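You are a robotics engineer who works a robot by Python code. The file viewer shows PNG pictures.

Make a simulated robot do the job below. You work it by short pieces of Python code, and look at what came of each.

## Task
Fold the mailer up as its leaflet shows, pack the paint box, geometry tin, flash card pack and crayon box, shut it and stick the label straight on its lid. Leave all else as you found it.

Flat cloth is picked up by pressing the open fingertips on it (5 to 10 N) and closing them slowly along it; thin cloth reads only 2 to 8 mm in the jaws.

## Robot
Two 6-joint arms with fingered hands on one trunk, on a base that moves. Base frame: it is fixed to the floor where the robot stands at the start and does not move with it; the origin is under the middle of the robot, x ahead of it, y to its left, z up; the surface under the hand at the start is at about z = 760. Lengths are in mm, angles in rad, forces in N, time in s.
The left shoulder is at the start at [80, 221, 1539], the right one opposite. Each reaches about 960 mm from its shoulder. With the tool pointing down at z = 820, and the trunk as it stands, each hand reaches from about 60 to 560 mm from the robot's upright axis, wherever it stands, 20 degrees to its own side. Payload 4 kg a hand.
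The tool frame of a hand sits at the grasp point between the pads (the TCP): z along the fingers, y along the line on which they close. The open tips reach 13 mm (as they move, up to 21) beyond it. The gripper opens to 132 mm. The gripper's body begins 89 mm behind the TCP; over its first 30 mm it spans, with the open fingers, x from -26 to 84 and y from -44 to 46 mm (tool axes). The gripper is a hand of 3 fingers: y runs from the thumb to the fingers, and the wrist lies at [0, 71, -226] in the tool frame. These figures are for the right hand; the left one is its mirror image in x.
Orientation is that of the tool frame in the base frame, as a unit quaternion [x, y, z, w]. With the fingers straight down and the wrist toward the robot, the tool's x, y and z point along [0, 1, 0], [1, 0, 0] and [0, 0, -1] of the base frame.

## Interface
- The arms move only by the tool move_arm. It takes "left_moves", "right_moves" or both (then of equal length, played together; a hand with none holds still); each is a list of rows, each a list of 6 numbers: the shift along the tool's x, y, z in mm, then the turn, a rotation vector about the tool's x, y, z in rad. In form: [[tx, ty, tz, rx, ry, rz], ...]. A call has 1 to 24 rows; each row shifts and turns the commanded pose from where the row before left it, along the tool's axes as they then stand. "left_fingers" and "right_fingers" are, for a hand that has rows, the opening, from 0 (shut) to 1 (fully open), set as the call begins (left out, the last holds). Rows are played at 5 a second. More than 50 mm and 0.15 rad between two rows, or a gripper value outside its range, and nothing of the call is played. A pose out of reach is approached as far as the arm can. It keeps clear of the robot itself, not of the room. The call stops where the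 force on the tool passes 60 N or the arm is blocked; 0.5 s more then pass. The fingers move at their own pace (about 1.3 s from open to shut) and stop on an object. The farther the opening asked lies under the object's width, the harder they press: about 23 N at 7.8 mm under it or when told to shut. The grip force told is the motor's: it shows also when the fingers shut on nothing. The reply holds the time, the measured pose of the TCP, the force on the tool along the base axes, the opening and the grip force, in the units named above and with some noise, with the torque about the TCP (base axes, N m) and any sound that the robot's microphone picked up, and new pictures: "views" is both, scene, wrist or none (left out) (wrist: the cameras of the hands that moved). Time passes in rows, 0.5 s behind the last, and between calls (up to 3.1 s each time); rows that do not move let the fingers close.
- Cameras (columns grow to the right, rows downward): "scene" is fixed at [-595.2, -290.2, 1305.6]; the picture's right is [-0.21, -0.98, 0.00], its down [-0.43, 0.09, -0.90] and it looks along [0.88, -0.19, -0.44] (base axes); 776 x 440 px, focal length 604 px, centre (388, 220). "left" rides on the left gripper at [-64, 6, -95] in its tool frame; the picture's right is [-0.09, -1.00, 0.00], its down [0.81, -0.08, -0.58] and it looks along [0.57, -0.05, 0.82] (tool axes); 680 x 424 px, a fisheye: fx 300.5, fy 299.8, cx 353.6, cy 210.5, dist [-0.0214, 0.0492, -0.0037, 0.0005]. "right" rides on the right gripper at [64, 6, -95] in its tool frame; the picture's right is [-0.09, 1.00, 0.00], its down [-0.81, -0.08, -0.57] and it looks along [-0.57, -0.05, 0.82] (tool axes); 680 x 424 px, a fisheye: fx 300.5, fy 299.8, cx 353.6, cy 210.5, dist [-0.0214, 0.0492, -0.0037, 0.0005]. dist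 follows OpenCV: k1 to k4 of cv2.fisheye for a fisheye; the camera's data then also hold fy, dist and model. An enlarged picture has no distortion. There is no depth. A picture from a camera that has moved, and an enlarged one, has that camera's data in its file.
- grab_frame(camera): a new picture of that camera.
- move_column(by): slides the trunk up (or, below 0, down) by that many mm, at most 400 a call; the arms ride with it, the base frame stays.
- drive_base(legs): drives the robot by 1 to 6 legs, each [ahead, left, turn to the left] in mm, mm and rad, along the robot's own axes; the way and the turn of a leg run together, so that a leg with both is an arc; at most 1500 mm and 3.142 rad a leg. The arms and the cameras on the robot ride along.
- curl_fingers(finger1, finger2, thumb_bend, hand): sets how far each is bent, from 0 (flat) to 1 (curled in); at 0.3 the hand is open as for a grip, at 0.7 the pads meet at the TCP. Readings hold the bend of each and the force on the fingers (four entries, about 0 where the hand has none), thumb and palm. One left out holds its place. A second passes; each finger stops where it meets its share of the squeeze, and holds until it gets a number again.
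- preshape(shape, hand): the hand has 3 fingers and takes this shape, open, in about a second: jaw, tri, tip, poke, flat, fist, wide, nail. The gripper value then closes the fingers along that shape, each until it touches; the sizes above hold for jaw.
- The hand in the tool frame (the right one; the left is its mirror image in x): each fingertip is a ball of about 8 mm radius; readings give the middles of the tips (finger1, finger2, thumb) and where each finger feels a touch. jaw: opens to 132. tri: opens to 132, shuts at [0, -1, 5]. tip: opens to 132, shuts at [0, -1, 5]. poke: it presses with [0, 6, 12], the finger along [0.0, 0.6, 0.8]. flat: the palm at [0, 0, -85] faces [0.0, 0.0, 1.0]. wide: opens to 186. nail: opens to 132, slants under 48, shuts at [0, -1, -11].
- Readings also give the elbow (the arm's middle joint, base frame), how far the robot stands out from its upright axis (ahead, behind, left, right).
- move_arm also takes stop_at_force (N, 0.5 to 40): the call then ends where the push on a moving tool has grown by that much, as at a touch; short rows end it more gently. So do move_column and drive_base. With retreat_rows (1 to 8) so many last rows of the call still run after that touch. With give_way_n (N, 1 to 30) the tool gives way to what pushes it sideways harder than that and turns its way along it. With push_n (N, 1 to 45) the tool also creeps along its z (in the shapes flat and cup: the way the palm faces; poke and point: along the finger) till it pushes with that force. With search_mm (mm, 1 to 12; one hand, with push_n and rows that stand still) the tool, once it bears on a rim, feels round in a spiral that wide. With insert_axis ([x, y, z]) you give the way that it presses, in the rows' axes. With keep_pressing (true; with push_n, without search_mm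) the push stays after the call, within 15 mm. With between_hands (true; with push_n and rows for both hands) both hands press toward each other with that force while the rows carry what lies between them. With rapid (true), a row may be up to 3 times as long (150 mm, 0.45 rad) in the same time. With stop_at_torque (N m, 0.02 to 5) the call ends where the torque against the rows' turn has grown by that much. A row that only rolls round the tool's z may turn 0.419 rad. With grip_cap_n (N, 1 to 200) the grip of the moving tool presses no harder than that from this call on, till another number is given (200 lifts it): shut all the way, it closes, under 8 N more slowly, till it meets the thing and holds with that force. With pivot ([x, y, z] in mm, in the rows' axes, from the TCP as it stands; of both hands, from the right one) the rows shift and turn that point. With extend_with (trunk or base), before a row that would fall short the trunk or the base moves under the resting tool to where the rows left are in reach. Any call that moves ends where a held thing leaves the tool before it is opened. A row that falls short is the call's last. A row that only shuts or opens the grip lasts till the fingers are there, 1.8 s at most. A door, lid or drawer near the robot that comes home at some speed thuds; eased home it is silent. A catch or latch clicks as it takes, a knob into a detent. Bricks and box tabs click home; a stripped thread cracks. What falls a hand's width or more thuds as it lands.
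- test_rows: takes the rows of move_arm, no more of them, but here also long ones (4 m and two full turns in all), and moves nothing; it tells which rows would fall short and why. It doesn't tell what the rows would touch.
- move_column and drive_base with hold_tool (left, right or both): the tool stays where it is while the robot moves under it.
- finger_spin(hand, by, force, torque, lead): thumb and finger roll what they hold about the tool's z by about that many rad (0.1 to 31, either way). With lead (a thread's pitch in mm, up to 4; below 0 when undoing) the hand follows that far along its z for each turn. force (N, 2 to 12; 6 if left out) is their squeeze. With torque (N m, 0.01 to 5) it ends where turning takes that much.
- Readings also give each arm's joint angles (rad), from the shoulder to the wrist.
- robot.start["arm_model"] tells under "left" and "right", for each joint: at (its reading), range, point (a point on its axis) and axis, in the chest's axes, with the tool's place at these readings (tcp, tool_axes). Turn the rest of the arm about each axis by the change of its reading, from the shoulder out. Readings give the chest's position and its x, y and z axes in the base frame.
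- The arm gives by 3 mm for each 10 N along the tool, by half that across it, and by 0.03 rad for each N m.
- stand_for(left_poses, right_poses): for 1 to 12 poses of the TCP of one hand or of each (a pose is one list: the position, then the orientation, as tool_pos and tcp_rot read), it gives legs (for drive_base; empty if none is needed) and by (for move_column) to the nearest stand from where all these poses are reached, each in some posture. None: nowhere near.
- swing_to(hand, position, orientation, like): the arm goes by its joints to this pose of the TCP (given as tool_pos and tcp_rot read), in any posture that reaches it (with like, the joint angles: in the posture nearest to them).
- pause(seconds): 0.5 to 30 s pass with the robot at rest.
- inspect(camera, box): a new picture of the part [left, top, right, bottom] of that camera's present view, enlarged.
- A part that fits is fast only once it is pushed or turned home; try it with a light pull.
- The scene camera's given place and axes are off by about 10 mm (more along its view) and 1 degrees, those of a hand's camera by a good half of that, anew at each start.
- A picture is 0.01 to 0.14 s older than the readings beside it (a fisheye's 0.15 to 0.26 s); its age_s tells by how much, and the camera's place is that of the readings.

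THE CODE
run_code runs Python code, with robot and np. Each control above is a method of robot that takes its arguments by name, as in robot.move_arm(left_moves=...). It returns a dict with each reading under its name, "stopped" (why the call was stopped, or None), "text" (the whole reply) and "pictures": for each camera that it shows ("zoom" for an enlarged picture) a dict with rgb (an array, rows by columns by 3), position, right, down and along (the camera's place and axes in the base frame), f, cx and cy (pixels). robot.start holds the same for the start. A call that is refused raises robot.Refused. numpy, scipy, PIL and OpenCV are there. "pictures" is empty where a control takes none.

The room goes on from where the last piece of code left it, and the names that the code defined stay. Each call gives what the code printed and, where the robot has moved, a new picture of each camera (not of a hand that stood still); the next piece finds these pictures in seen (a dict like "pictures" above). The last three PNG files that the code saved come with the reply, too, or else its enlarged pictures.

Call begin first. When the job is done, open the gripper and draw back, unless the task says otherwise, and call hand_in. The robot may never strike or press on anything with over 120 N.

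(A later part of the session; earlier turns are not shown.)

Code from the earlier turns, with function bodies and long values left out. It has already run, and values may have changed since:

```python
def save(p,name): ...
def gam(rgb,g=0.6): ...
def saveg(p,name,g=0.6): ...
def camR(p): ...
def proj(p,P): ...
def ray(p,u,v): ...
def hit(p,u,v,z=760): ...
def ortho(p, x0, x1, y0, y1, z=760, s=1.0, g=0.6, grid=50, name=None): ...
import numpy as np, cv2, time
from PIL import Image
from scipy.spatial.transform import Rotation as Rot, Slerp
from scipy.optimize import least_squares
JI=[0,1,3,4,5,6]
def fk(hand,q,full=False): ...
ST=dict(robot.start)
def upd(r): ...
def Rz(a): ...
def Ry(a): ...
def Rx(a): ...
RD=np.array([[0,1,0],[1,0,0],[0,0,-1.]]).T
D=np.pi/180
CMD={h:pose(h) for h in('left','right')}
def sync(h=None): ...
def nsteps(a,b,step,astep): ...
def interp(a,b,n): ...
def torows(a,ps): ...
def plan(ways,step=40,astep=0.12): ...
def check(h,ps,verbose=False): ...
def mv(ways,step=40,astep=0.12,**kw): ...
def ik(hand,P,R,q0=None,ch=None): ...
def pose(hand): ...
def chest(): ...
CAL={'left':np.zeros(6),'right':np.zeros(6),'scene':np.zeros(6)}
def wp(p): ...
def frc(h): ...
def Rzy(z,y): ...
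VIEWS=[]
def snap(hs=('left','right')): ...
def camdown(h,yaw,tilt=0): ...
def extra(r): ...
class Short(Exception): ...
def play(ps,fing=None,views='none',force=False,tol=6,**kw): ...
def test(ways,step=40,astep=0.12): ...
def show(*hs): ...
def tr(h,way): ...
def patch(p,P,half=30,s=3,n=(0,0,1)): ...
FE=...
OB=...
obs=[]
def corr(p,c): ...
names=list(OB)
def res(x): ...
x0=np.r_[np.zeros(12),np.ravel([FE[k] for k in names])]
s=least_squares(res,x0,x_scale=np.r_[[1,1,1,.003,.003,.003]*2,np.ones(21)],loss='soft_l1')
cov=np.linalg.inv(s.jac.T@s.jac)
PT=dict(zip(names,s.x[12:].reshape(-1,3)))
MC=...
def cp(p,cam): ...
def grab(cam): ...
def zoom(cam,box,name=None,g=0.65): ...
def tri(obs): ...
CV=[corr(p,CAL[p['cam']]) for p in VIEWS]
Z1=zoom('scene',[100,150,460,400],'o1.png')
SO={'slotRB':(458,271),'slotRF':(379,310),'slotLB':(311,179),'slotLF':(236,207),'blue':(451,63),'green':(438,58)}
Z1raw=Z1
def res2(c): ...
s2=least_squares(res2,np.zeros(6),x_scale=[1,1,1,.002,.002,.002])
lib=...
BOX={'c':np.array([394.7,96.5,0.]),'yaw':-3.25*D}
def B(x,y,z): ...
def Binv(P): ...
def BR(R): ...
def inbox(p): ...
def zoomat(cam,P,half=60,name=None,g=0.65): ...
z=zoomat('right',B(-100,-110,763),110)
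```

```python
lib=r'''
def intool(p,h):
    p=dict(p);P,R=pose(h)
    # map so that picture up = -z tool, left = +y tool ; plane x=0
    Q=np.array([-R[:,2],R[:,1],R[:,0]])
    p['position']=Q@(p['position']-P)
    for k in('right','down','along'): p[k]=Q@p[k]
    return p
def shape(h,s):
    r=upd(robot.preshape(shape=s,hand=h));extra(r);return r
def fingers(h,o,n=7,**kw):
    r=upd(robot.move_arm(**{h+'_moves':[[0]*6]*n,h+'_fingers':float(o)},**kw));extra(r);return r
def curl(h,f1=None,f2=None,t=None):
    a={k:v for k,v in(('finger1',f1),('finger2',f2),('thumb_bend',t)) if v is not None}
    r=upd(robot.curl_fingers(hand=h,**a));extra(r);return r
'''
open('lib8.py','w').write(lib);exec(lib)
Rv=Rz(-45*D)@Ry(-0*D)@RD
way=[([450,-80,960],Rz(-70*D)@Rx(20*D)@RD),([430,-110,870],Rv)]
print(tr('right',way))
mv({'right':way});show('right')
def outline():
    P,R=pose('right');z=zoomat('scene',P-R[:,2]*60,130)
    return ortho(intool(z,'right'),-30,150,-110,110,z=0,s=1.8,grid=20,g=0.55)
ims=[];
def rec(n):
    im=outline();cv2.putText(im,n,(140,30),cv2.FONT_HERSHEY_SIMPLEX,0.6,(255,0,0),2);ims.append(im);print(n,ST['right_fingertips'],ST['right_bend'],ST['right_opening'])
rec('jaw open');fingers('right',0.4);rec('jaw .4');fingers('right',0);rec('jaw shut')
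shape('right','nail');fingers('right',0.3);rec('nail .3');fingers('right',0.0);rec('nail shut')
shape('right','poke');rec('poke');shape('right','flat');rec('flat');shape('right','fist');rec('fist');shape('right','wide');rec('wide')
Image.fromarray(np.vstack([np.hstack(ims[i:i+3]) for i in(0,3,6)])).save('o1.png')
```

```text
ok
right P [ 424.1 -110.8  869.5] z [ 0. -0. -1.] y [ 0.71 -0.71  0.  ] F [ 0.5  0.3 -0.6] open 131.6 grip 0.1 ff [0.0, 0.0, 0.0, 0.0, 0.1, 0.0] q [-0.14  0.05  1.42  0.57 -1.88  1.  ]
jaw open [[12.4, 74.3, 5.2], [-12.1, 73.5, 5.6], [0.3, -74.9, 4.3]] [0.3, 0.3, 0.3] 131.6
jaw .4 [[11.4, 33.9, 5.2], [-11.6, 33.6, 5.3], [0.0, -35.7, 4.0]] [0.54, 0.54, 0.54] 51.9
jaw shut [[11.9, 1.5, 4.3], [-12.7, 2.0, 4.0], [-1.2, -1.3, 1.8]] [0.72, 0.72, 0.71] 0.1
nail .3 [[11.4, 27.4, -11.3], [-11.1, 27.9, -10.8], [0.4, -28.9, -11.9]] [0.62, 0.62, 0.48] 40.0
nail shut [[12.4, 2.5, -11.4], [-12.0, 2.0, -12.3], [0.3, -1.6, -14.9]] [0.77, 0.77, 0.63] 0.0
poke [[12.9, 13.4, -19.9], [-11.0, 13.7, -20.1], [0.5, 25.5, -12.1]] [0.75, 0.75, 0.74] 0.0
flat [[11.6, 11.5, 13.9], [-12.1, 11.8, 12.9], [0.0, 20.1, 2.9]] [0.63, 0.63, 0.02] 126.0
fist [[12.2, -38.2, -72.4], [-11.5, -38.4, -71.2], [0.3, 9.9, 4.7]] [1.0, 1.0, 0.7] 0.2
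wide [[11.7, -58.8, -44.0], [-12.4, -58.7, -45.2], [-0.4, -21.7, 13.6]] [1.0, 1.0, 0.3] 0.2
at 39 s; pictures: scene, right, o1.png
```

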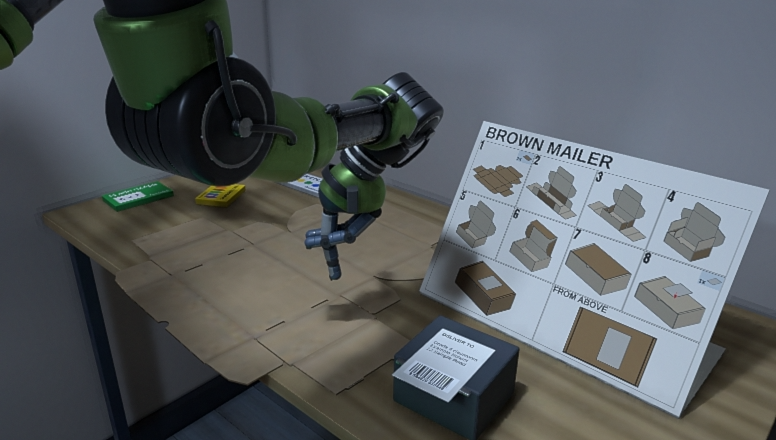

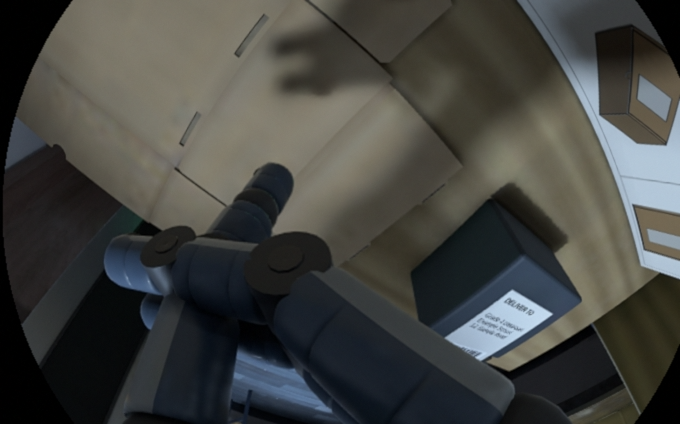

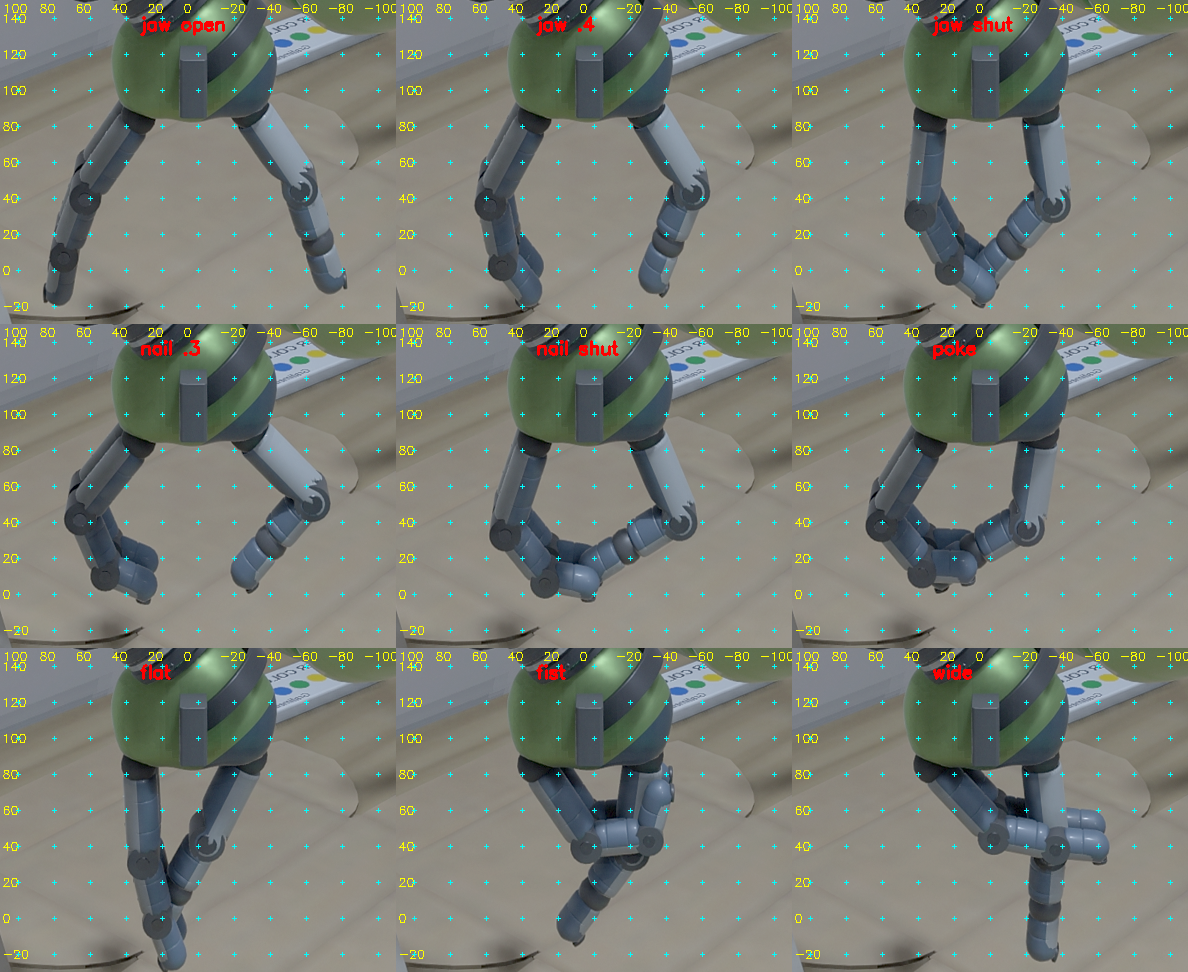

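```python
ims=[]
print(ST['right_finger forces'])
curl('right',0.3,0.3,None);rec('c');
curl('right',0.3,0.3,0.3);rec('c2')
shape('right','jaw');rec('jaw')
print(ST['right_finger forces'])
Image.fromarray(np.hstack(ims)).save('o1.png')
```

```text
[0.1, 0.0, 0.1, 0.1, 0.1, 0.0]
c [[12.5, -64.8, -59.4], [-12.2, -65.1, -59.5], [0.8, -79.2, 2.7]] [1.0, 1.0, 0.24] 49.7
c2 [[12.1, -63.6, -55.1], [-12.1, -63.0, -55.6], [-0.1, -64.1, 8.8]] [1.0, 1.0, 0.25] 50.3
jaw [[11.4, -57.6, -48.8], [-11.5, -57.9, -49.0], [-0.3, -51.1, 11.8]] [1.0, 1.0, 0.25] 58.0
[0.0, 0.1, 0.0, 0.0, 0.0, 0.0]
at 45 s; pictures: scene, right, o1.png
```

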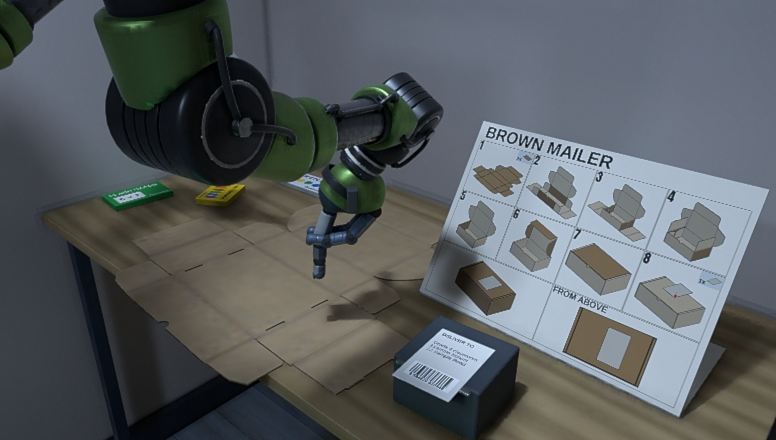

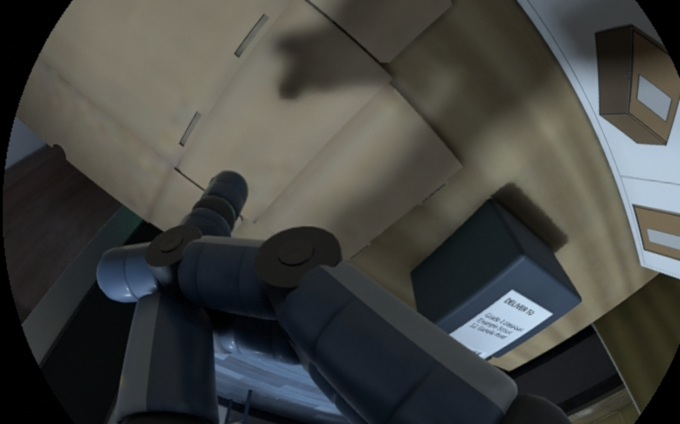

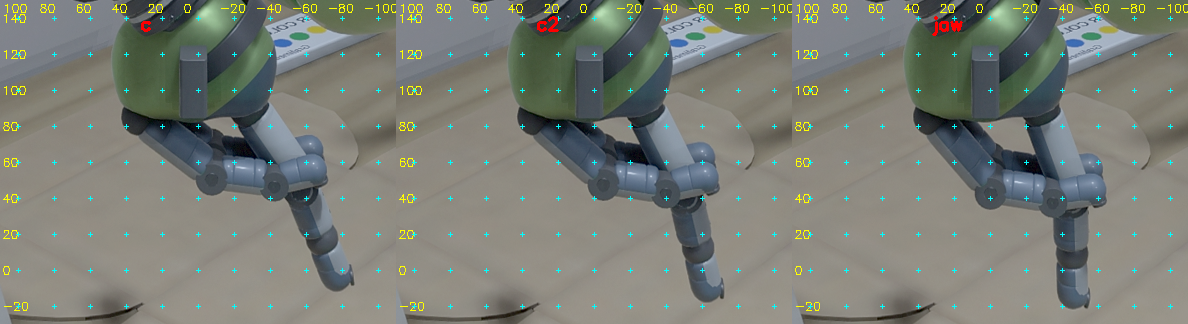

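```python
def ft(h='right'): print(ST[h+'_fingertips'],ST[h+'_bend'],ST[h+'_finger forces'],ST[h+'_grip_force'])
ims=[]
curl('right',None,None,0.0);ft()
curl('right',0.0,None,0.0);ft()
upd(robot.pause(seconds=1.5));ft()
rec('a')
curl('right',0.0,0.0,0.0);ft()
upd(robot.pause(seconds=1.5));ft()
rec('b')
Image.fromarray(np.hstack(ims)).save('o1.png')
```

```text
[[12.9, -13.1, -0.5], [-12.5, -13.4, -0.9], [0.1, -1.5, 9.8]] [0.79, 0.79, 0.31] [0.1, 0.1, 0.0, 0.1, 0.0, 0.1] 0.0
[[11.8, 92.9, -4.4], [-12.4, 67.0, 8.0], [0.5, -93.3, -5.8]] [0.13, 0.34, 0.03] [0.0, 0.0, 0.0, 0.0, 0.1, 0.0] 0.0
[[12.0, 102.7, -13.1], [-12.4, 67.0, 8.0], [0.4, -103.1, -15.0]] [0.0, 0.34, 0.07] [0.0, 0.0, 0.0, 0.0, 0.0, 0.0] 0.1
a [[12.0, 102.7, -13.1], [-12.4, 67.0, 8.0], [0.4, -103.1, -15.0]] [0.0, 0.34, 0.07] 192.2
[[12.0, 102.7, -13.1], [-12.1, 101.2, -11.3], [0.4, -103.1, -15.0]] [0.0, 0.02, 0.07] [0.1, 0.1, 0.0, 0.1, 0.1, 0.0] 0.0
[[12.0, 102.7, -13.1], [-12.4, 102.7, -11.7], [0.4, -103.1, -15.0]] [0.0, 0.0, 0.07] [0.1, 0.0, 0.1, 0.1, 0.0, 0.0] 0.1
b [[12.0, 102.7, -13.1], [-12.4, 102.7, -11.7], [0.4, -103.1, -15.0]] [0.0, 0.0, 0.07] 192.2
at 54 s; pictures: scene, right, o1.png
```

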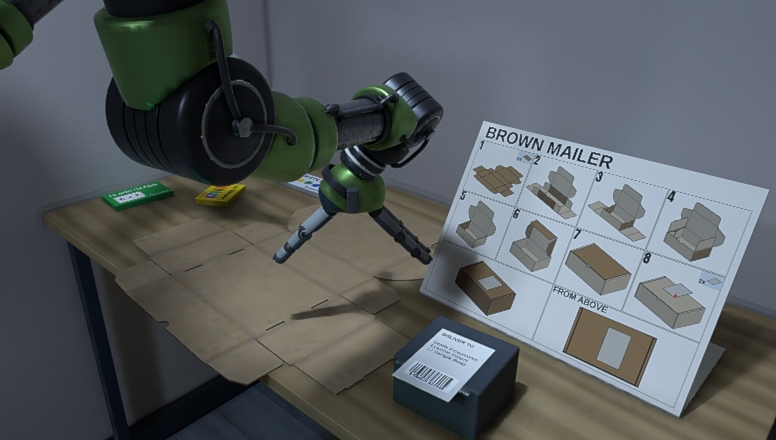

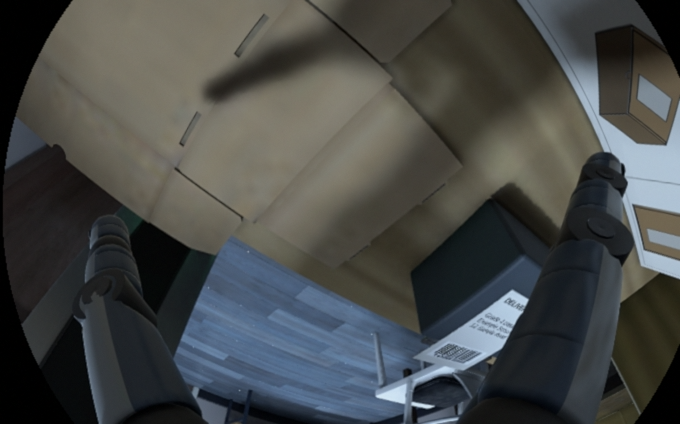

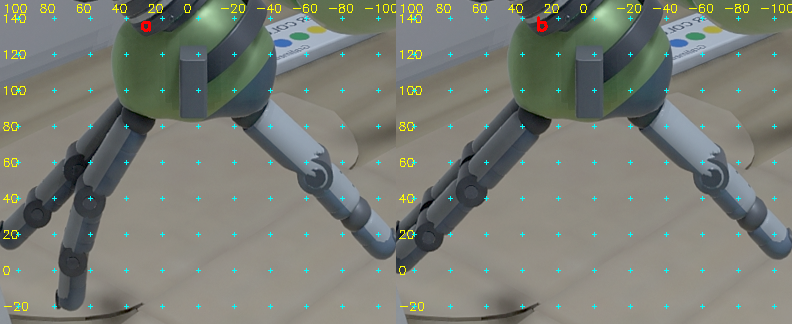

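```python
ims=[]
def curlw(h,f1=None,f2=None,t=None):
    for i in range(4):
        old=np.array(ST[h+'_fingertips'])
        curl(h,f1,f2,t) if i==0 else upd(robot.pause(seconds=0.5))
        if np.abs(np.array(ST[h+'_fingertips'])-old).max()<1.0: break
for b in(0.45,0.6,0.75):
    curlw('right',b,b,0.0);rec('f%.2f'%b)
curlw('right',0.0,0.0,0.0)
for b in(0.45,0.6,0.75):
    curlw('right',0,0,b);rec('t%.2f'%b)
Image.fromarray(np.vstack([np.hstack(ims[i:i+3]) for i in(0,3)])).save('o1.png')
curlw('right',0.3,0.3,0.3)
shape('right','nail');ims=[]
for o in(0.6,0.35,0.15):
    fingers('right',o)
    P,R=pose('right');z=zoomat('scene',P-R[:,2]*10,66)
    ims.append(ortho(intool(z,'right'),-25,45,-70,70,z=0,s=6,grid=10,g=0.5));print(ST['right_fingertips'],ST['right_opening'])
Image.fromarray(np.vstack(ims)).save('o2.png')
fingers('right',1.0);shape('right','jaw');ft()
```

```text
f0.45 [[12.1, 50.2, 4.9], [-12.0, 49.9, 4.9], [0.4, -103.1, -15.0]] [0.45, 0.45, 0.07] 140.0
f0.60 [[12.1, 25.4, 4.7], [-12.0, 24.9, 5.3], [0.4, -103.1, -15.0]] [0.6, 0.6, 0.07] 115.2
f0.75 [[12.2, -1.2, -1.3], [-12.6, -0.3, -0.3], [0.4, -103.1, -15.0]] [0.75, 0.75, 0.07] 89.3
t0.45 [[11.8, 103.1, -12.3], [-12.9, 104.1, -14.0], [0.3, -50.0, 3.7]] [0.0, 0.0, 0.45] 139.9
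t0.60 [[12.4, 103.1, -13.1], [-11.9, 103.5, -12.6], [0.8, -25.9, 4.0]] [0.0, 0.0, 0.6] 115.3
t0.75 [[12.4, 103.1, -13.1], [-11.9, 103.5, -12.6], [-0.3, -2.2, 0.2]] [0.0, 0.0, 0.75] 91.7
[[12.0, 46.9, 5.3], [-11.2, 48.3, 5.0], [-0.1, -47.9, 3.5]] 78.5
[[11.4, 30.8, -10.7], [-12.4, 30.2, -10.0], [0.1, -32.4, -12.0]] 46.0
[[12.0, 17.6, -10.6], [-11.5, 17.9, -11.3], [-0.5, -18.7, -12.3]] 20.1
[[11.2, 73.4, 5.2], [-12.0, 73.7, 4.5], [0.3, -75.2, 4.8]] [0.3, 0.3, 0.28] [0.1, 0.1, 0.0, 0.0, 0.0, 0.0] 0.0
at 83 s; pictures: scene, right, o1.png, o2.png
```

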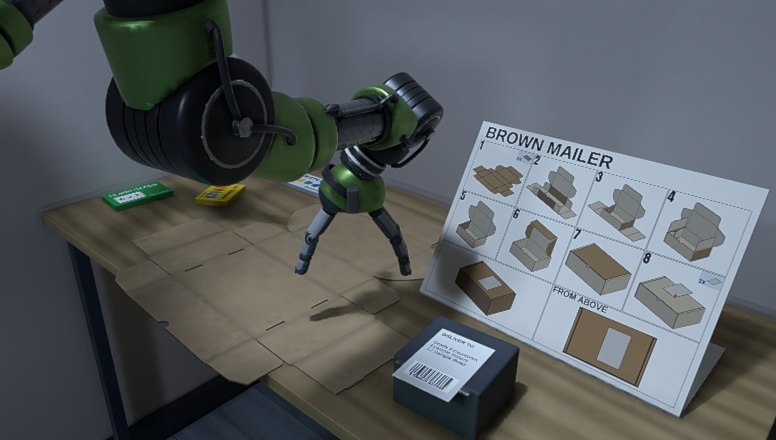

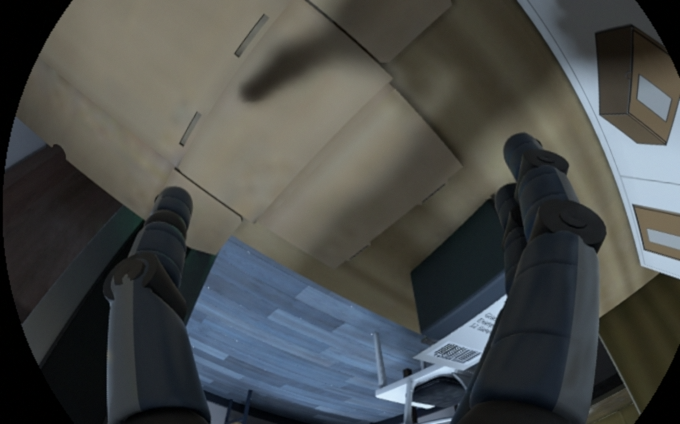

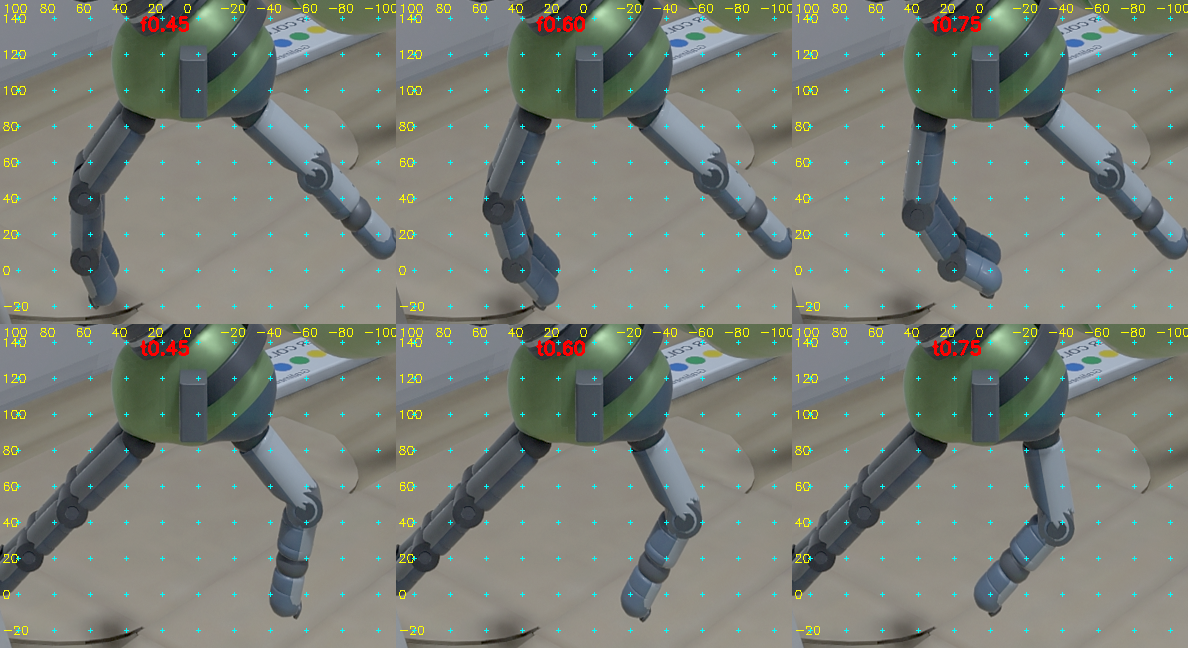

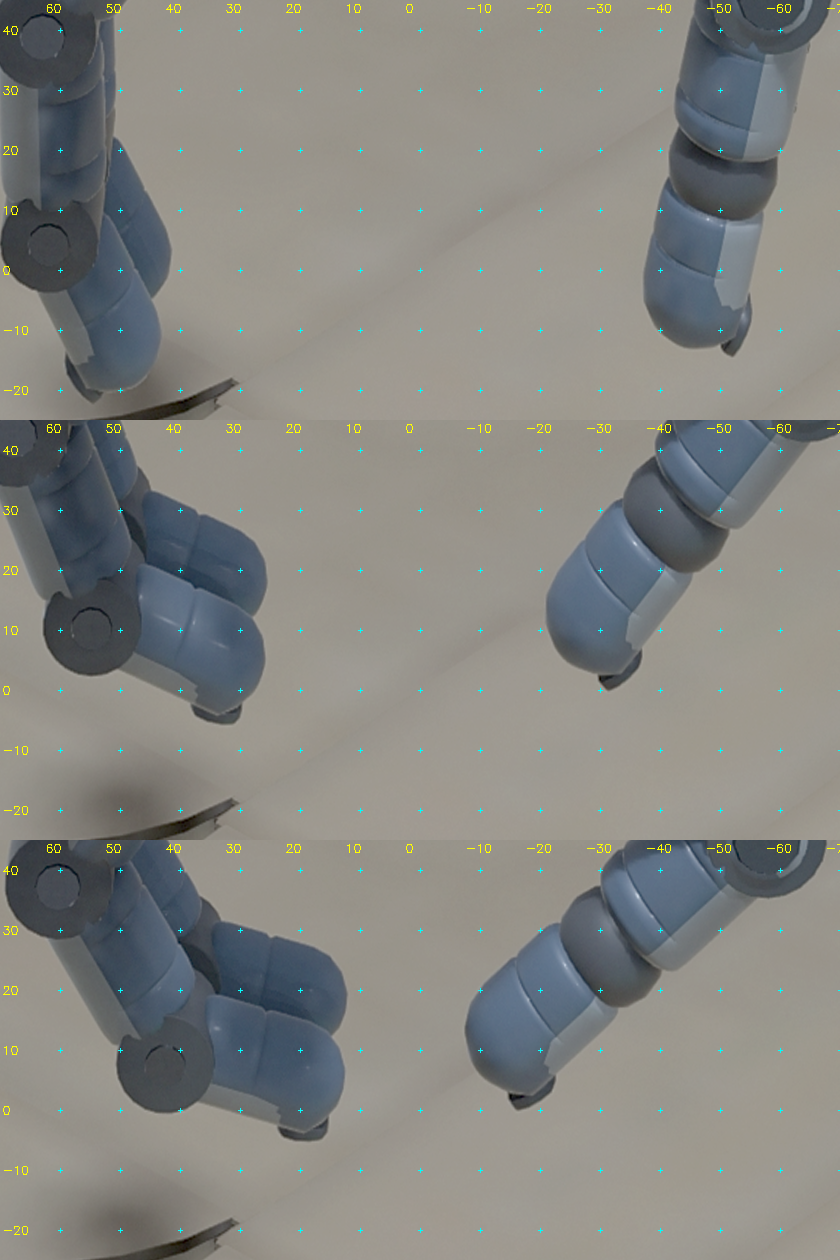

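```python
lib=r'''
FK_={0:[(66,-51),(90,-26),(103,-13)],0.3:[(61,-45),(73,-14),(74,5)],0.45:[(62,-46),(62,-11),(50,5)],0.6:[(52,-40),(42,-7),(25,5)],0.72:[(39,-37),(22,-6),(2,4)]}
TK_={0:[(-67,-52),(-89,-31),(-103,-15)],0.3:[(-60,-45),(-69,-16),(-75,4)],0.45:[(-61,-46),(-54,-16),(-50,4)],0.6:[(-53,-40),(-37,-13),(-26,4)],0.72:[(-39,-36),(-16,-14),(-2,2)]}
def _it(T,b):
    k=sorted(T);a=np.array([T[i] for i in k],float)
    return np.array([[np.interp(b,k,a[:,j,c]) for c in(0,1)] for j in range(3)])
def tipF(b): return np.r_[0,_it(FK_,b)[2]]
def tipT(b): return np.r_[0,_it(TK_,b)[2]]
def handsph(h,f,t):
    s=1 if h=='right' else -1;out=[]
    def cap(n,a,b,r):
        a=np.array(a,float);b=np.array(b,float);k=max(2,int(np.linalg.norm(b-a)/(r*0.7))+1)
        for u in np.linspace(0,1,k): out.append((n,*((a+(b-a)*u)*[s,1,1]),r))
    f=(f,f) if np.isscalar(f) else f
    for x,b in zip((12,-12),f):
        k=[(x,31,-88)]+[(x,*p) for p in _it(FK_,b)]
        cap('fprox',k[0],k[1],10);cap('fmid',k[1],k[2],9.5);cap('ftip',k[2],k[3],8.5)
    k=[(0,-30,-88)]+[(0,*p) for p in _it(TK_,t)]
    cap('tprox',k[0],k[1],11);cap('tmid',k[1],k[2],9.5);cap('ttip',k[2],k[3],8.5)
    cap('palm',(0,-17,-113),(0,17,-113),28);cap('palm',(0,0,-130),(0,10,-150),38)
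    cap('cam',(66,-4,-100),(66,16,-100),19);cap('cam',(30,6,-135),(70,6,-120),12);cap('cam',(-32,0,-125),(-32,0,-150),10)
    cap('wrist',(0,25,-172),(0,55,-208),42);cap('wrist',(0,71,-226),(0,71.1,-226),68)
    return [o[0] for o in out],np.array([o[1:4] for o in out]),np.array([o[4] for o in out])
ZT=760.5;ZB=763.0
def panels(a):
    # angles in degrees; returns name -> (origin, ex (along hinge), ey (away from hinge), polygon)
    g=lambda k:a.get(k,0)*D;out={};z=np.array([0,0,1.])
    def add(n,o,ex,ey,nz,ang,poly):
        e=ey*np.cos(ang)+nz*np.sin(ang);m=nz*np.cos(ang)-ey*np.sin(ang)
        out[n]=(o,ex,e,np.array(poly,float));return e,m
    X=np.array([1.,0,0]);Y=np.array([0,1.,0]);o=np.array([0,0,ZB-1])
    rect=lambda w,l:[(-w,0),(w,0),(w,l),(-w,l)]
    out['base']=(o-82.5*X,Y,X,np.array(rect(129,165),float))
    for n,d in(('front',-1),('back',1)):
        p=o+d*82.5*X;e,m=add(n,p,Y,d*X,z,g(n),rect(126.5,83))
        for sn,s in(('L',1),('R',-1)):
            add('ear'+n[0].upper()+sn,p+s*126.5*Y,e,s*Y,m,g('ear'+n[0].upper()+sn),[(3,0),(81,0),(77,54),(65,77),(3,77)])
        if n=='back':
            p2=p+83*e;e2,m2=add('lid',p2,Y,e,m,g('lid'),rect(118.5,159))
            add('tuck',p2+159*e2,Y,e2,m2,g('tuck'),[(-113.5,0),(113.5,0),(113.5,62),(100,77),(-100,77),(-113.5,62)])
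            for sn,s in(('L',1),('R',-1)):
                add('dust'+sn,p2+s*118.5*Y,e2,s*Y,m2,g('dust'+sn),[(3,0),(153,0),(127,73.5),(70,73.5),(35,50),(12,26)])
    for sn,s in(('L',1),('R',-1)):
        p=o+s*129*Y;e,m=add('side'+sn,p,X,s*Y,z,g('side'+sn),rect(83,84))
        e2,m2=add('strip'+sn,p+84*e,X,e,m,g('in'+sn)/2,rect(80,6.5))
        add('in'+sn,p+84*e+6.5*e2,X,e2,m2,g('in'+sn)/2,[(-80,0),(80,0),(76.5,83),(-76.5,83)])
    return out
def dpoly(P,pan):
    o,ex,ey,poly=pan;q=P-o;a=np.c_[q@ex,q@ey];h=q@np.cross(ex,ey)
    n=len(poly);d=np.full(len(P),1e9);sg=[]
    for i in range(n):
        A=poly[i];E=poly[(i+1)%n]-A;t=np.clip((a-A)@E/(E@E),0,1)
        d=np.minimum(d,np.linalg.norm(a-A-t[:,None]*E,axis=1));sg.append(E[0]*(a-A)[:,1]-E[1]*(a-A)[:,0])
    sg=np.array(sg);ins=(sg>=0).all(0)|(sg<=0).all(0);d[ins]=0
    return np.hypot(d,h)-1
def dbox(P,lo,hi): return np.linalg.norm(np.maximum(0,np.maximum(np.array(lo)-P,P-np.array(hi))),axis=1)
LEAF=(np.array([568,-335,760.]),np.array([0,1.,0]),np.array([np.sin(20*D),0,np.cos(20*D)]),np.array([(-215,0),(215,0),(215,310),(-215,310)],float))
def spheres(h,P,R,f,t,q=None):
    n,c,r=handsph(h,f,t);c=P+c@R.T
    if q is not None:
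        cc,C=chest();pts=fk(h,q,True)[2]@C.T+cc
        fa=np.linspace(pts[2],pts[4],7)[:-1];c=np.r_[c,fa];r=np.r_[r,[78,60,55,50,50,50]];n=n+['arm']*6
    return np.array(n),c,r
def clear(h,P,R,f,t,ang,q=None,lim=12):
    n,c,r=spheres(h,P,R,f,t,q);cb=(c-BOX['c'])@Rz(BOX['yaw']);res={}
    ds={k:dpoly(cb,v)-r for k,v in panels(ang).items()} if ang is not None else {}
    ds['TABLE']=dbox(c,[271,-640,730],[885,660,ZT])-r;ds['LEAF']=dpoly(c,LEAF)-r;ds['DISP']=dbox(c,[315,-385,760],[472,-245,840])-r
    ds['WALL']=np.minimum(885-c[:,0],655-c[:,1])-r
    for k,d in ds.items():
        for part in set(n[d<lim]): res[(str(part),k)]=round(float(d[n==part].min()),0)
    return res
def hh(a,b):
    d=np.linalg.norm(a[1][:,None]-b[1][None],axis=2)-a[2][:,None]-b[2][None];i,j=np.unravel_index(d.argmin(),d.shape)
    return round(float(d[i,j])),str(a[0][i]),str(b[0][j])
def settle(*hs,tol=1.0):
    for i in range(2):
        tg={h:CMD[h] for h in hs if np.linalg.norm(pose(h)[0]-CMD[h][0])>tol or np.linalg.norm(Rot.from_matrix(pose(h)[1].T@CMD[h][1]).as_rotvec())>0.01}
        if not tg: break
        for h in tg: sync(h)
        mv({h:[tg[h]] for h in tg})
def go(ways,**kw):
    kw.setdefault('tol',14)
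    r=mv(ways,**kw)
    if not r['stopped']: settle(*ways)
    return r
def tips(h):
    P,R=pose(h);return P+np.array(ST[h+'_fingertips'])@R.T
def touch(h,d,dist,F=3,step=2.0,**kw):
    d=np.array(d,float);d/=np.linalg.norm(d)
    return mv({h:[(CMD[h][0]+d*dist,None)]},step=step,stop_at_force=F,**kw)
def overlay(p,ang,name,g=0.65):
    im=np.ascontiguousarray(gam(p['rgb'],g))
    for k,(o,ex,ey,poly) in panels(ang).items():
        V=np.array([B(*(o+a*ex+b*ey)) for a,b in poly]);V=np.concatenate([np.linspace(V[i],V[(i+1)%len(V)],8) for i in range(len(V))])
        uv=proj(p,V)
        if np.isfinite(uv).all() and np.abs(uv).max()<1e4: cv2.polylines(im,[(uv*8).astype(np.int32)],True,(0,255,255),1,cv2.LINE_AA,3)
    if name: Image.fromarray(im).save(name)
    return im
'''
open('lib9.py','w').write(lib);exec(lib);sync()
RLh=BR(Rz(90*D)@RD)
way=[([440,200,980],Ry(-15*D)@RLh),(B(15,35,800),RLh)]
print(tr('left',way))
go({'left':way,'right':[([400,-130,900],Ry(-30*D)@Rz(-20*D)@RD)]});show()
touch('left',[0,0,-1],40,F=3);show('left');print(tips('left'));ft('left')
```

```text
ok
left P [412.4 130.6 800.2] z [ 0. -0. -1.] y [0.06 1.   0.  ] F [-0.1  0.8 -0.1] open 132.2 grip 0.0 ff [0.0, 0.0, 0.0, 0.0, 0.0, 0.0] q [-0.07 -0.04  1.32  0.72 -1.34  1.37]
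right P [ 400.3 -129.8  900.4] z [ 0.5  -0.   -0.87] y [ 0.82 -0.34  0.47] F [-0.3  0.2 -0.8] open 132.0 grip 0.0 ff [0.0, 0.0, 0.0, 0.0, 0.0, 0.0] q [-0.24 -0.29  1.86  0.25 -1.65  0.55]
  ! stopped in row 14 (left hand): the force on the tool changed by as much as was asked; the commanded pose now lies on the row's line, as far along as the tool got
STOP: stopped in row 14 (left hand): the force on the tool changed by as much as was asked; the commanded pose now lies on the row's line, as far along as the tool got
left P [412.5 131.5 775.8] z [ 0. -0. -1.] y [0.06 1.   0.  ] F [ 0.2 -0.1  1.1] open 132.3 grip 0.1 ff [0.4, 0.3, 0.1, 0.0, 0.6, 0.1] q [-0.07 -0.01  1.2   0.73 -1.28  1.31]
[[428.909 203.983 770.567]
 [404.977 205.875 771.26 ]
 [407.674  56.318 772.085]]
[[-11.8, 73.4, 5.3], [12.2, 73.8, 4.5], [0.2, -75.3, 3.7]] [0.3, 0.3, 0.3] [0.4, 0.3, 0.1, 0.0, 0.6, 0.1] 0.1
at 90 s; pictures: scene, right, left
```

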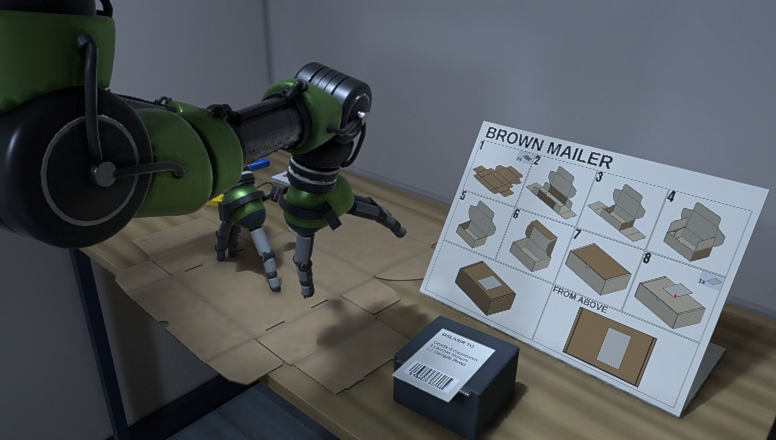

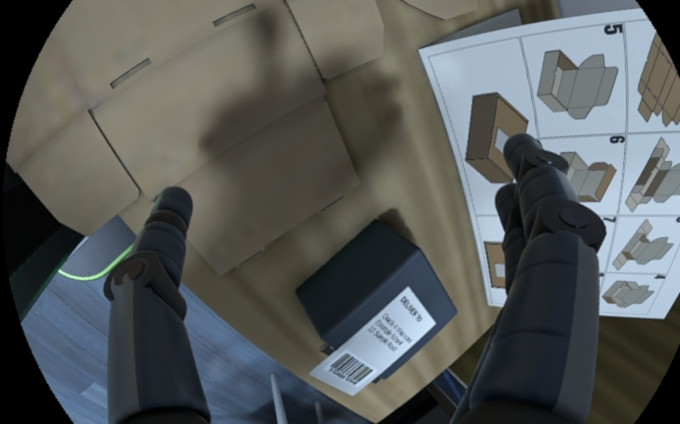

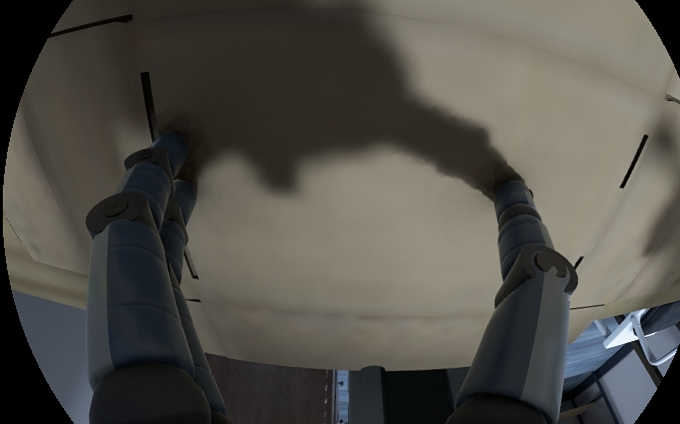

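```python
def dm(h,d,**kw): return mv({h:[(CMD[h][0]+np.array(d,float),None)]},**kw)
dm('left',[0,0,-4],step=2);show('left');ft('left')
def front_tip(phi,r=62,y=-70,off=10.5):
    a=phi*D;e=np.array([-np.cos(a),0,np.sin(a)]);m=np.array([np.sin(a),0,np.cos(a)])
    return B(*(np.array([-82.5,y,ZB-1])+r*e-off*m))
Rf=BR(Ry(-45*D)@RD);tl=tipT(0.6)
pre=front_tip(-15)+[-35,0,0]
way=[(pre+[0,0,110]-Rf@tl,Rf),(pre-Rf@tl,Rf)]+[(front_tip(a)-Rf@tl,Rf) for a in range(-15,131,29)]
print(tr('right',way))
ps=plan({'right':way});print(check('right',ps['right']))
q=np.array(ST['right_joint angles']);ql=np.array(ST['left_joint angles'])
for a in(-10,0,30,60,90,110,130):
    P=front_tip(a)-Rf@tl;q=ik('right',P,Rf,q)[0]
    print(a,q[JI].round(2),clear('right',P,Rf,0,0.6,{'front':max(a,0)},q),clear('left',*pose('left'),.3,.3,{'front':max(a,0)}),hh(spheres('right',P,Rf,0,.6,q),spheres('left',*pose('left'),.3,.3,ql)))
```

```text
left P [413.6 132.1 775.1] z [ 0.01  0.   -1.  ] y [0.06 1.   0.  ] F [-3.5  0.6  8. ] open 132.2 grip 0.1 ff [3.1, 2.1, 0.0, 0.1, 3.3, 0.1] q [-0.07 -0.    1.19  0.74 -1.28  1.31]
[[-12.0, 75.4, 5.7], [11.9, 74.9, 4.7], [-0.2, -76.0, 3.1]] [0.29, 0.29, 0.3] [3.1, 2.1, 0.0, 0.1, 3.3, 0.1] 0.1
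ok
(np.float64(0.0686258635190968), np.float64(0.4517748225201994), np.float64(0.21622983918699246), array([-0.981, -0.154,  0.   ,  1.489, -0.076, -1.294,  1.068]))
-10 [-1.28 -0.14  1.23 -0.09 -1.07  1.39] {('ttip', 'front'): 7.0, ('tmid', 'front'): 5.0} {('ttip', 'base'): -0.0, ('ftip', 'base'): -1.0, ('ftip', 'sideL'): 10.0, ('ttip', 'TABLE'): 2.0, ('ftip', 'TABLE'): 1.0} (70, 'ftip', 'tprox')
0 [-1.29 -0.16  1.29 -0.09 -1.11  1.4 ] {('ttip', 'front'): -3.0, ('tmid', 'front'): -4.0} {('ttip', 'base'): -0.0, ('ftip', 'base'): -1.0, ('ftip', 'sideL'): 10.0, ('ttip', 'TABLE'): 2.0, ('ftip', 'TABLE'): 1.0} (75, 'ftip', 'tprox')
30 [-1.28 -0.21  1.43 -0.09 -1.21  1.37] {('ttip', 'front'): 1.0, ('tmid', 'front'): 6.0} {('ttip', 'base'): -0.0, ('ftip', 'base'): -1.0, ('ftip', 'sideL'): 10.0, ('ttip', 'TABLE'): 2.0, ('ftip', 'TABLE'): 1.0} (74, 'ftip', 'palm')
60 [-1.21 -0.22  1.53 -0.08 -1.29  1.3 ] {('ttip', 'front'): 1.0} {('ttip', 'base'): -0.0, ('ftip', 'base'): -1.0, ('ftip', 'sideL'): 10.0, ('ttip', 'TABLE'): 2.0, ('ftip', 'TABLE'): 1.0} (65, 'ftip', 'palm')
90 [-1.11 -0.21  1.56 -0.08 -1.32  1.2 ] {('ttip', 'front'): 1.0} {('ttip', 'base'): -0.0, ('ftip', 'base'): -1.0, ('ftip', 'sideL'): 10.0, ('ttip', 'TABLE'): 2.0, ('ftip', 'TABLE'): 1.0} (55, 'ftip', 'palm')
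110 [-1.04 -0.19  1.54 -0.08 -1.32  1.13] {('ttip', 'front'): 1.0} {('ttip', 'base'): -0.0, ('ftip', 'base'): -1.0, ('ftip', 'sideL'): 10.0, ('ttip', 'TABLE'): 2.0, ('ftip', 'TABLE'): 1.0} (51, 'ftip', 'palm')
130 [-0.98 -0.15  1.49 -0.08 -1.29  1.07] {('ttip', 'front'): 1.0} {('ttip', 'base'): -0.0, ('ftip', 'base'): -1.0, ('ftip', 'sideL'): 10.0, ('ttip', 'TABLE'): 2.0, ('ftip', 'TABLE'): 1.0} (46, 'fmid', 'palm')
at 92 s; pictures: scene
```

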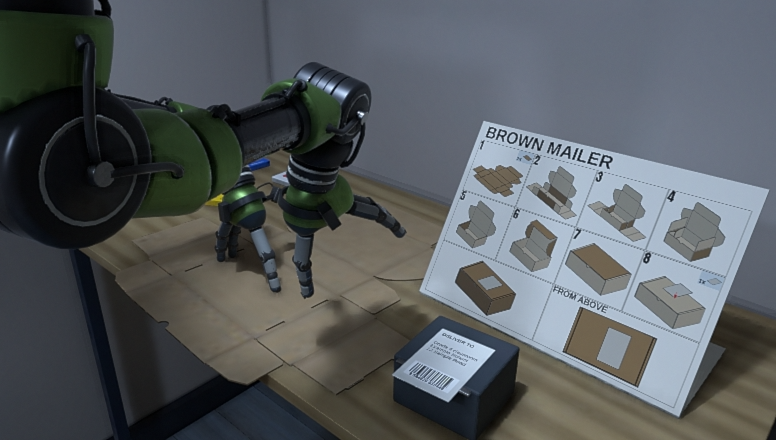

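```python
def press(h,n=10,rows=4,**kw):
    r=upd(robot.move_arm(**{h+'_moves':[[0]*6]*rows},push_n=n,keep_pressing=True,**kw));extra(r);sync(h);return r
press('left',10);show('left')
curlw('right',0,0,0.6)
go({'right':way[:2]});show()
for a in(-12,0,15,30,45,60):
    mv({'right':[(front_tip(a)-Rf@tl,Rf)]},step=10)
    print(a,frc('right').round(1),ST['right_finger forces'],ST['right_fingertips'][2],frc('left').round(1),pose('left')[0].round(1))
```

```text
left P [413.6 132.2 774.9] z [ 0.01  0.   -1.  ] y [0.06 1.   0.  ] F [-2.4  0.9  9.4] open 131.6 grip 0.0 ff [2.0, 2.8, 0.1, 0.0, 4.3, 0.0] q [-0.07 -0.    1.19  0.74 -1.28  1.31]
left P [413.9 132.1 774.7] z [ 0.01  0.01 -1.  ] y [0.06 1.   0.01] F [-1.5  0.3 10.6] open 130.3 grip 0.1 ff [2.7, 3.6, 0.0, 0.0, 4.6, 0.1] q [-0.07 -0.    1.19  0.73 -1.27  1.31]
right P [231.7  34.9 755.6] z [ 0.71 -0.04 -0.71] y [ 0.7  -0.04  0.71] F [0.4 0.7 0.4] open 116.2 grip 0.2 ff [0.1, 0.1, 0.1, 0.1, 0.0, 0.0] q [-1.41 -0.15  1.23 -0.1  -1.06  1.53]
-12 [-0.4  1.   0.2] [0.0, 0.0, 0.1, 0.0, 0.0, 0.1] [-0.5, -25.9, 3.7] [-1.2  0.4 10.9] [414.  132.  775.3]
0 [-0.2  0.  -1.5] [0.0, 0.0, 0.0, 0.0, 1.5, 0.0] [-0.5, -25.5, 3.8] [-1.6  0.5  9.4] [414.1 131.9 774.8]
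15 [ 1.5  1.  -3. ] [0.1, 0.0, 0.1, 0.0, 3.3, 0.0] [-0.4, -25.3, 2.3] [-0.9 -1.1 10.5] [414.1 131.9 775.4]
30 [ 0.2  0.5 -4.6] [0.0, 0.0, 0.0, 0.0, 4.2, 0.1] [0.5, -27.6, 2.8] [-1.1 -1.2 13.9] [413.5 131.1 776.4]
45 [-0.8 -0.8 -3.3] [0.0, 0.0, 0.0, 0.1, 4.0, 0.0] [0.6, -30.4, 4.9] [ 1.6 -0.7 11.6] [414.8 131.1 778.3]
60 [-5.4 -0.  -4.2] [0.0, 0.0, 0.0, 0.0, 5.5, 0.0] [0.6, -26.4, 0.8] [ 3.5 -1.1 11.4] [415.7 130.2 778.9]
at 107 s; pictures: scene, right, left
```

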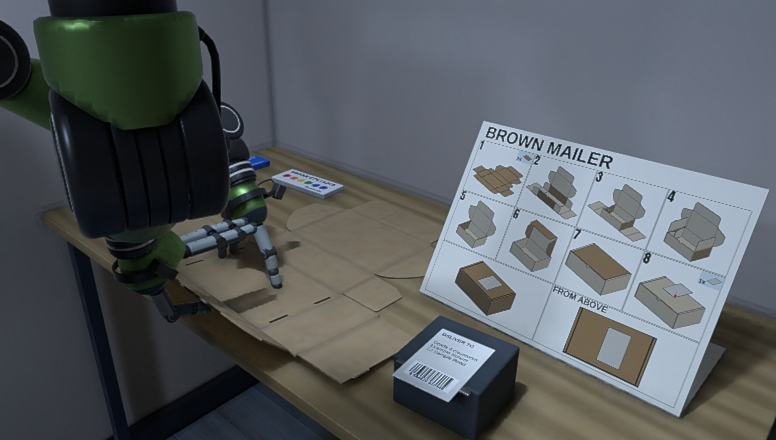

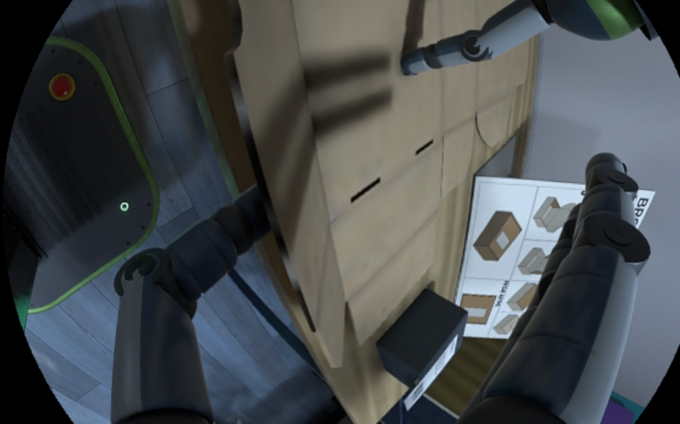

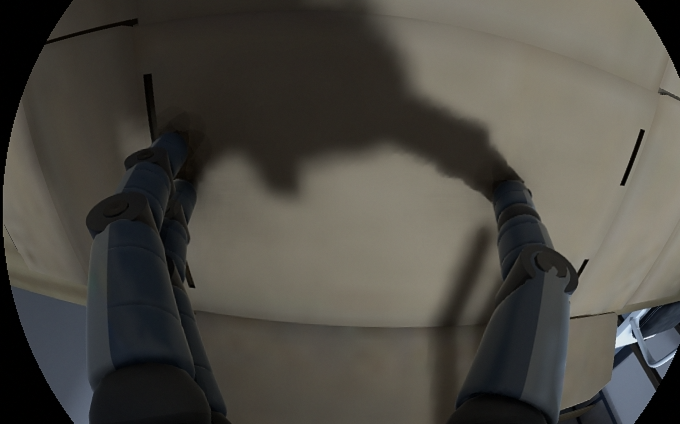

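```python
press('left',15)
for a in(75,90,100,110,100,90,80,70,60,50):
    mv({'right':[(front_tip(a)-Rf@tl,Rf)]},step=10)
    print(a,frc('right').round(1),ST['right_finger forces'][4],ST['right_fingertips'][2],frc('left').round(1),pose('left')[0].round(1))
z=zoom('scene',[100,190,420,400]);overlay(z,{'front':60},'o1.png');
```

```text
75 [-3.3 -1.1 -4.7] 4.9 [-0.1, -24.7, 1.3] [ 1.9  0.4 13.7] [415.6 130.6 778.2]
90 [-2.3 -0.3 -3.3] 3.4 [-0.3, -24.2, 0.9] [ 1.8 -2.1 12.1] [416.1 130.8 773.6]
100 [-3.5  0.6 -3. ] 3.6 [-0.3, -24.2, 0.9] [ 1.8 -2.3 14.4] [416.2 130.8 773.2]
110 [-3.5  1.6 -1.6] 3.7 [-0.7, -22.8, 0.3] [ 2.7 -1.9 14.3] [416.1 130.6 773.4]
100 [-1.8 -0.6 -1.4] 2.6 [0.7, -12.0, -3.7] [ 0.5 -1.8 14.7] [415.7 131.7 773.5]
90 [-0.4  0.5 -1.1] 1.4 [-0.1, -10.6, -5.5] [ 0.8 -1.2 15.8] [416.3 131.6 774.4]
80 [-0.5 -0.2  0. ] 0.8 [-0.1, -10.5, -6.5] [ 0.8 -1.8 15. ] [415.7 131.2 773.6]
70 [-1.6  0.   0.4] 0.4 [-0.1, -10.5, -6.5] [ 0.5 -1.8 14.3] [415.6 131.3 773.8]
60 [ 0.6 -0.5 -0.3] 0.0 [-0.1, -10.5, -6.5] [ 1.  -0.6 13.9] [415.7 131.6 773.8]
50 [0.  0.  0.4] 0.0 [-0.1, -10.5, -6.5] [ 0.7 -1.8 14.2] [415.6 131.5 773.7]
at 118 s; pictures: scene, right, left, o1.png
```

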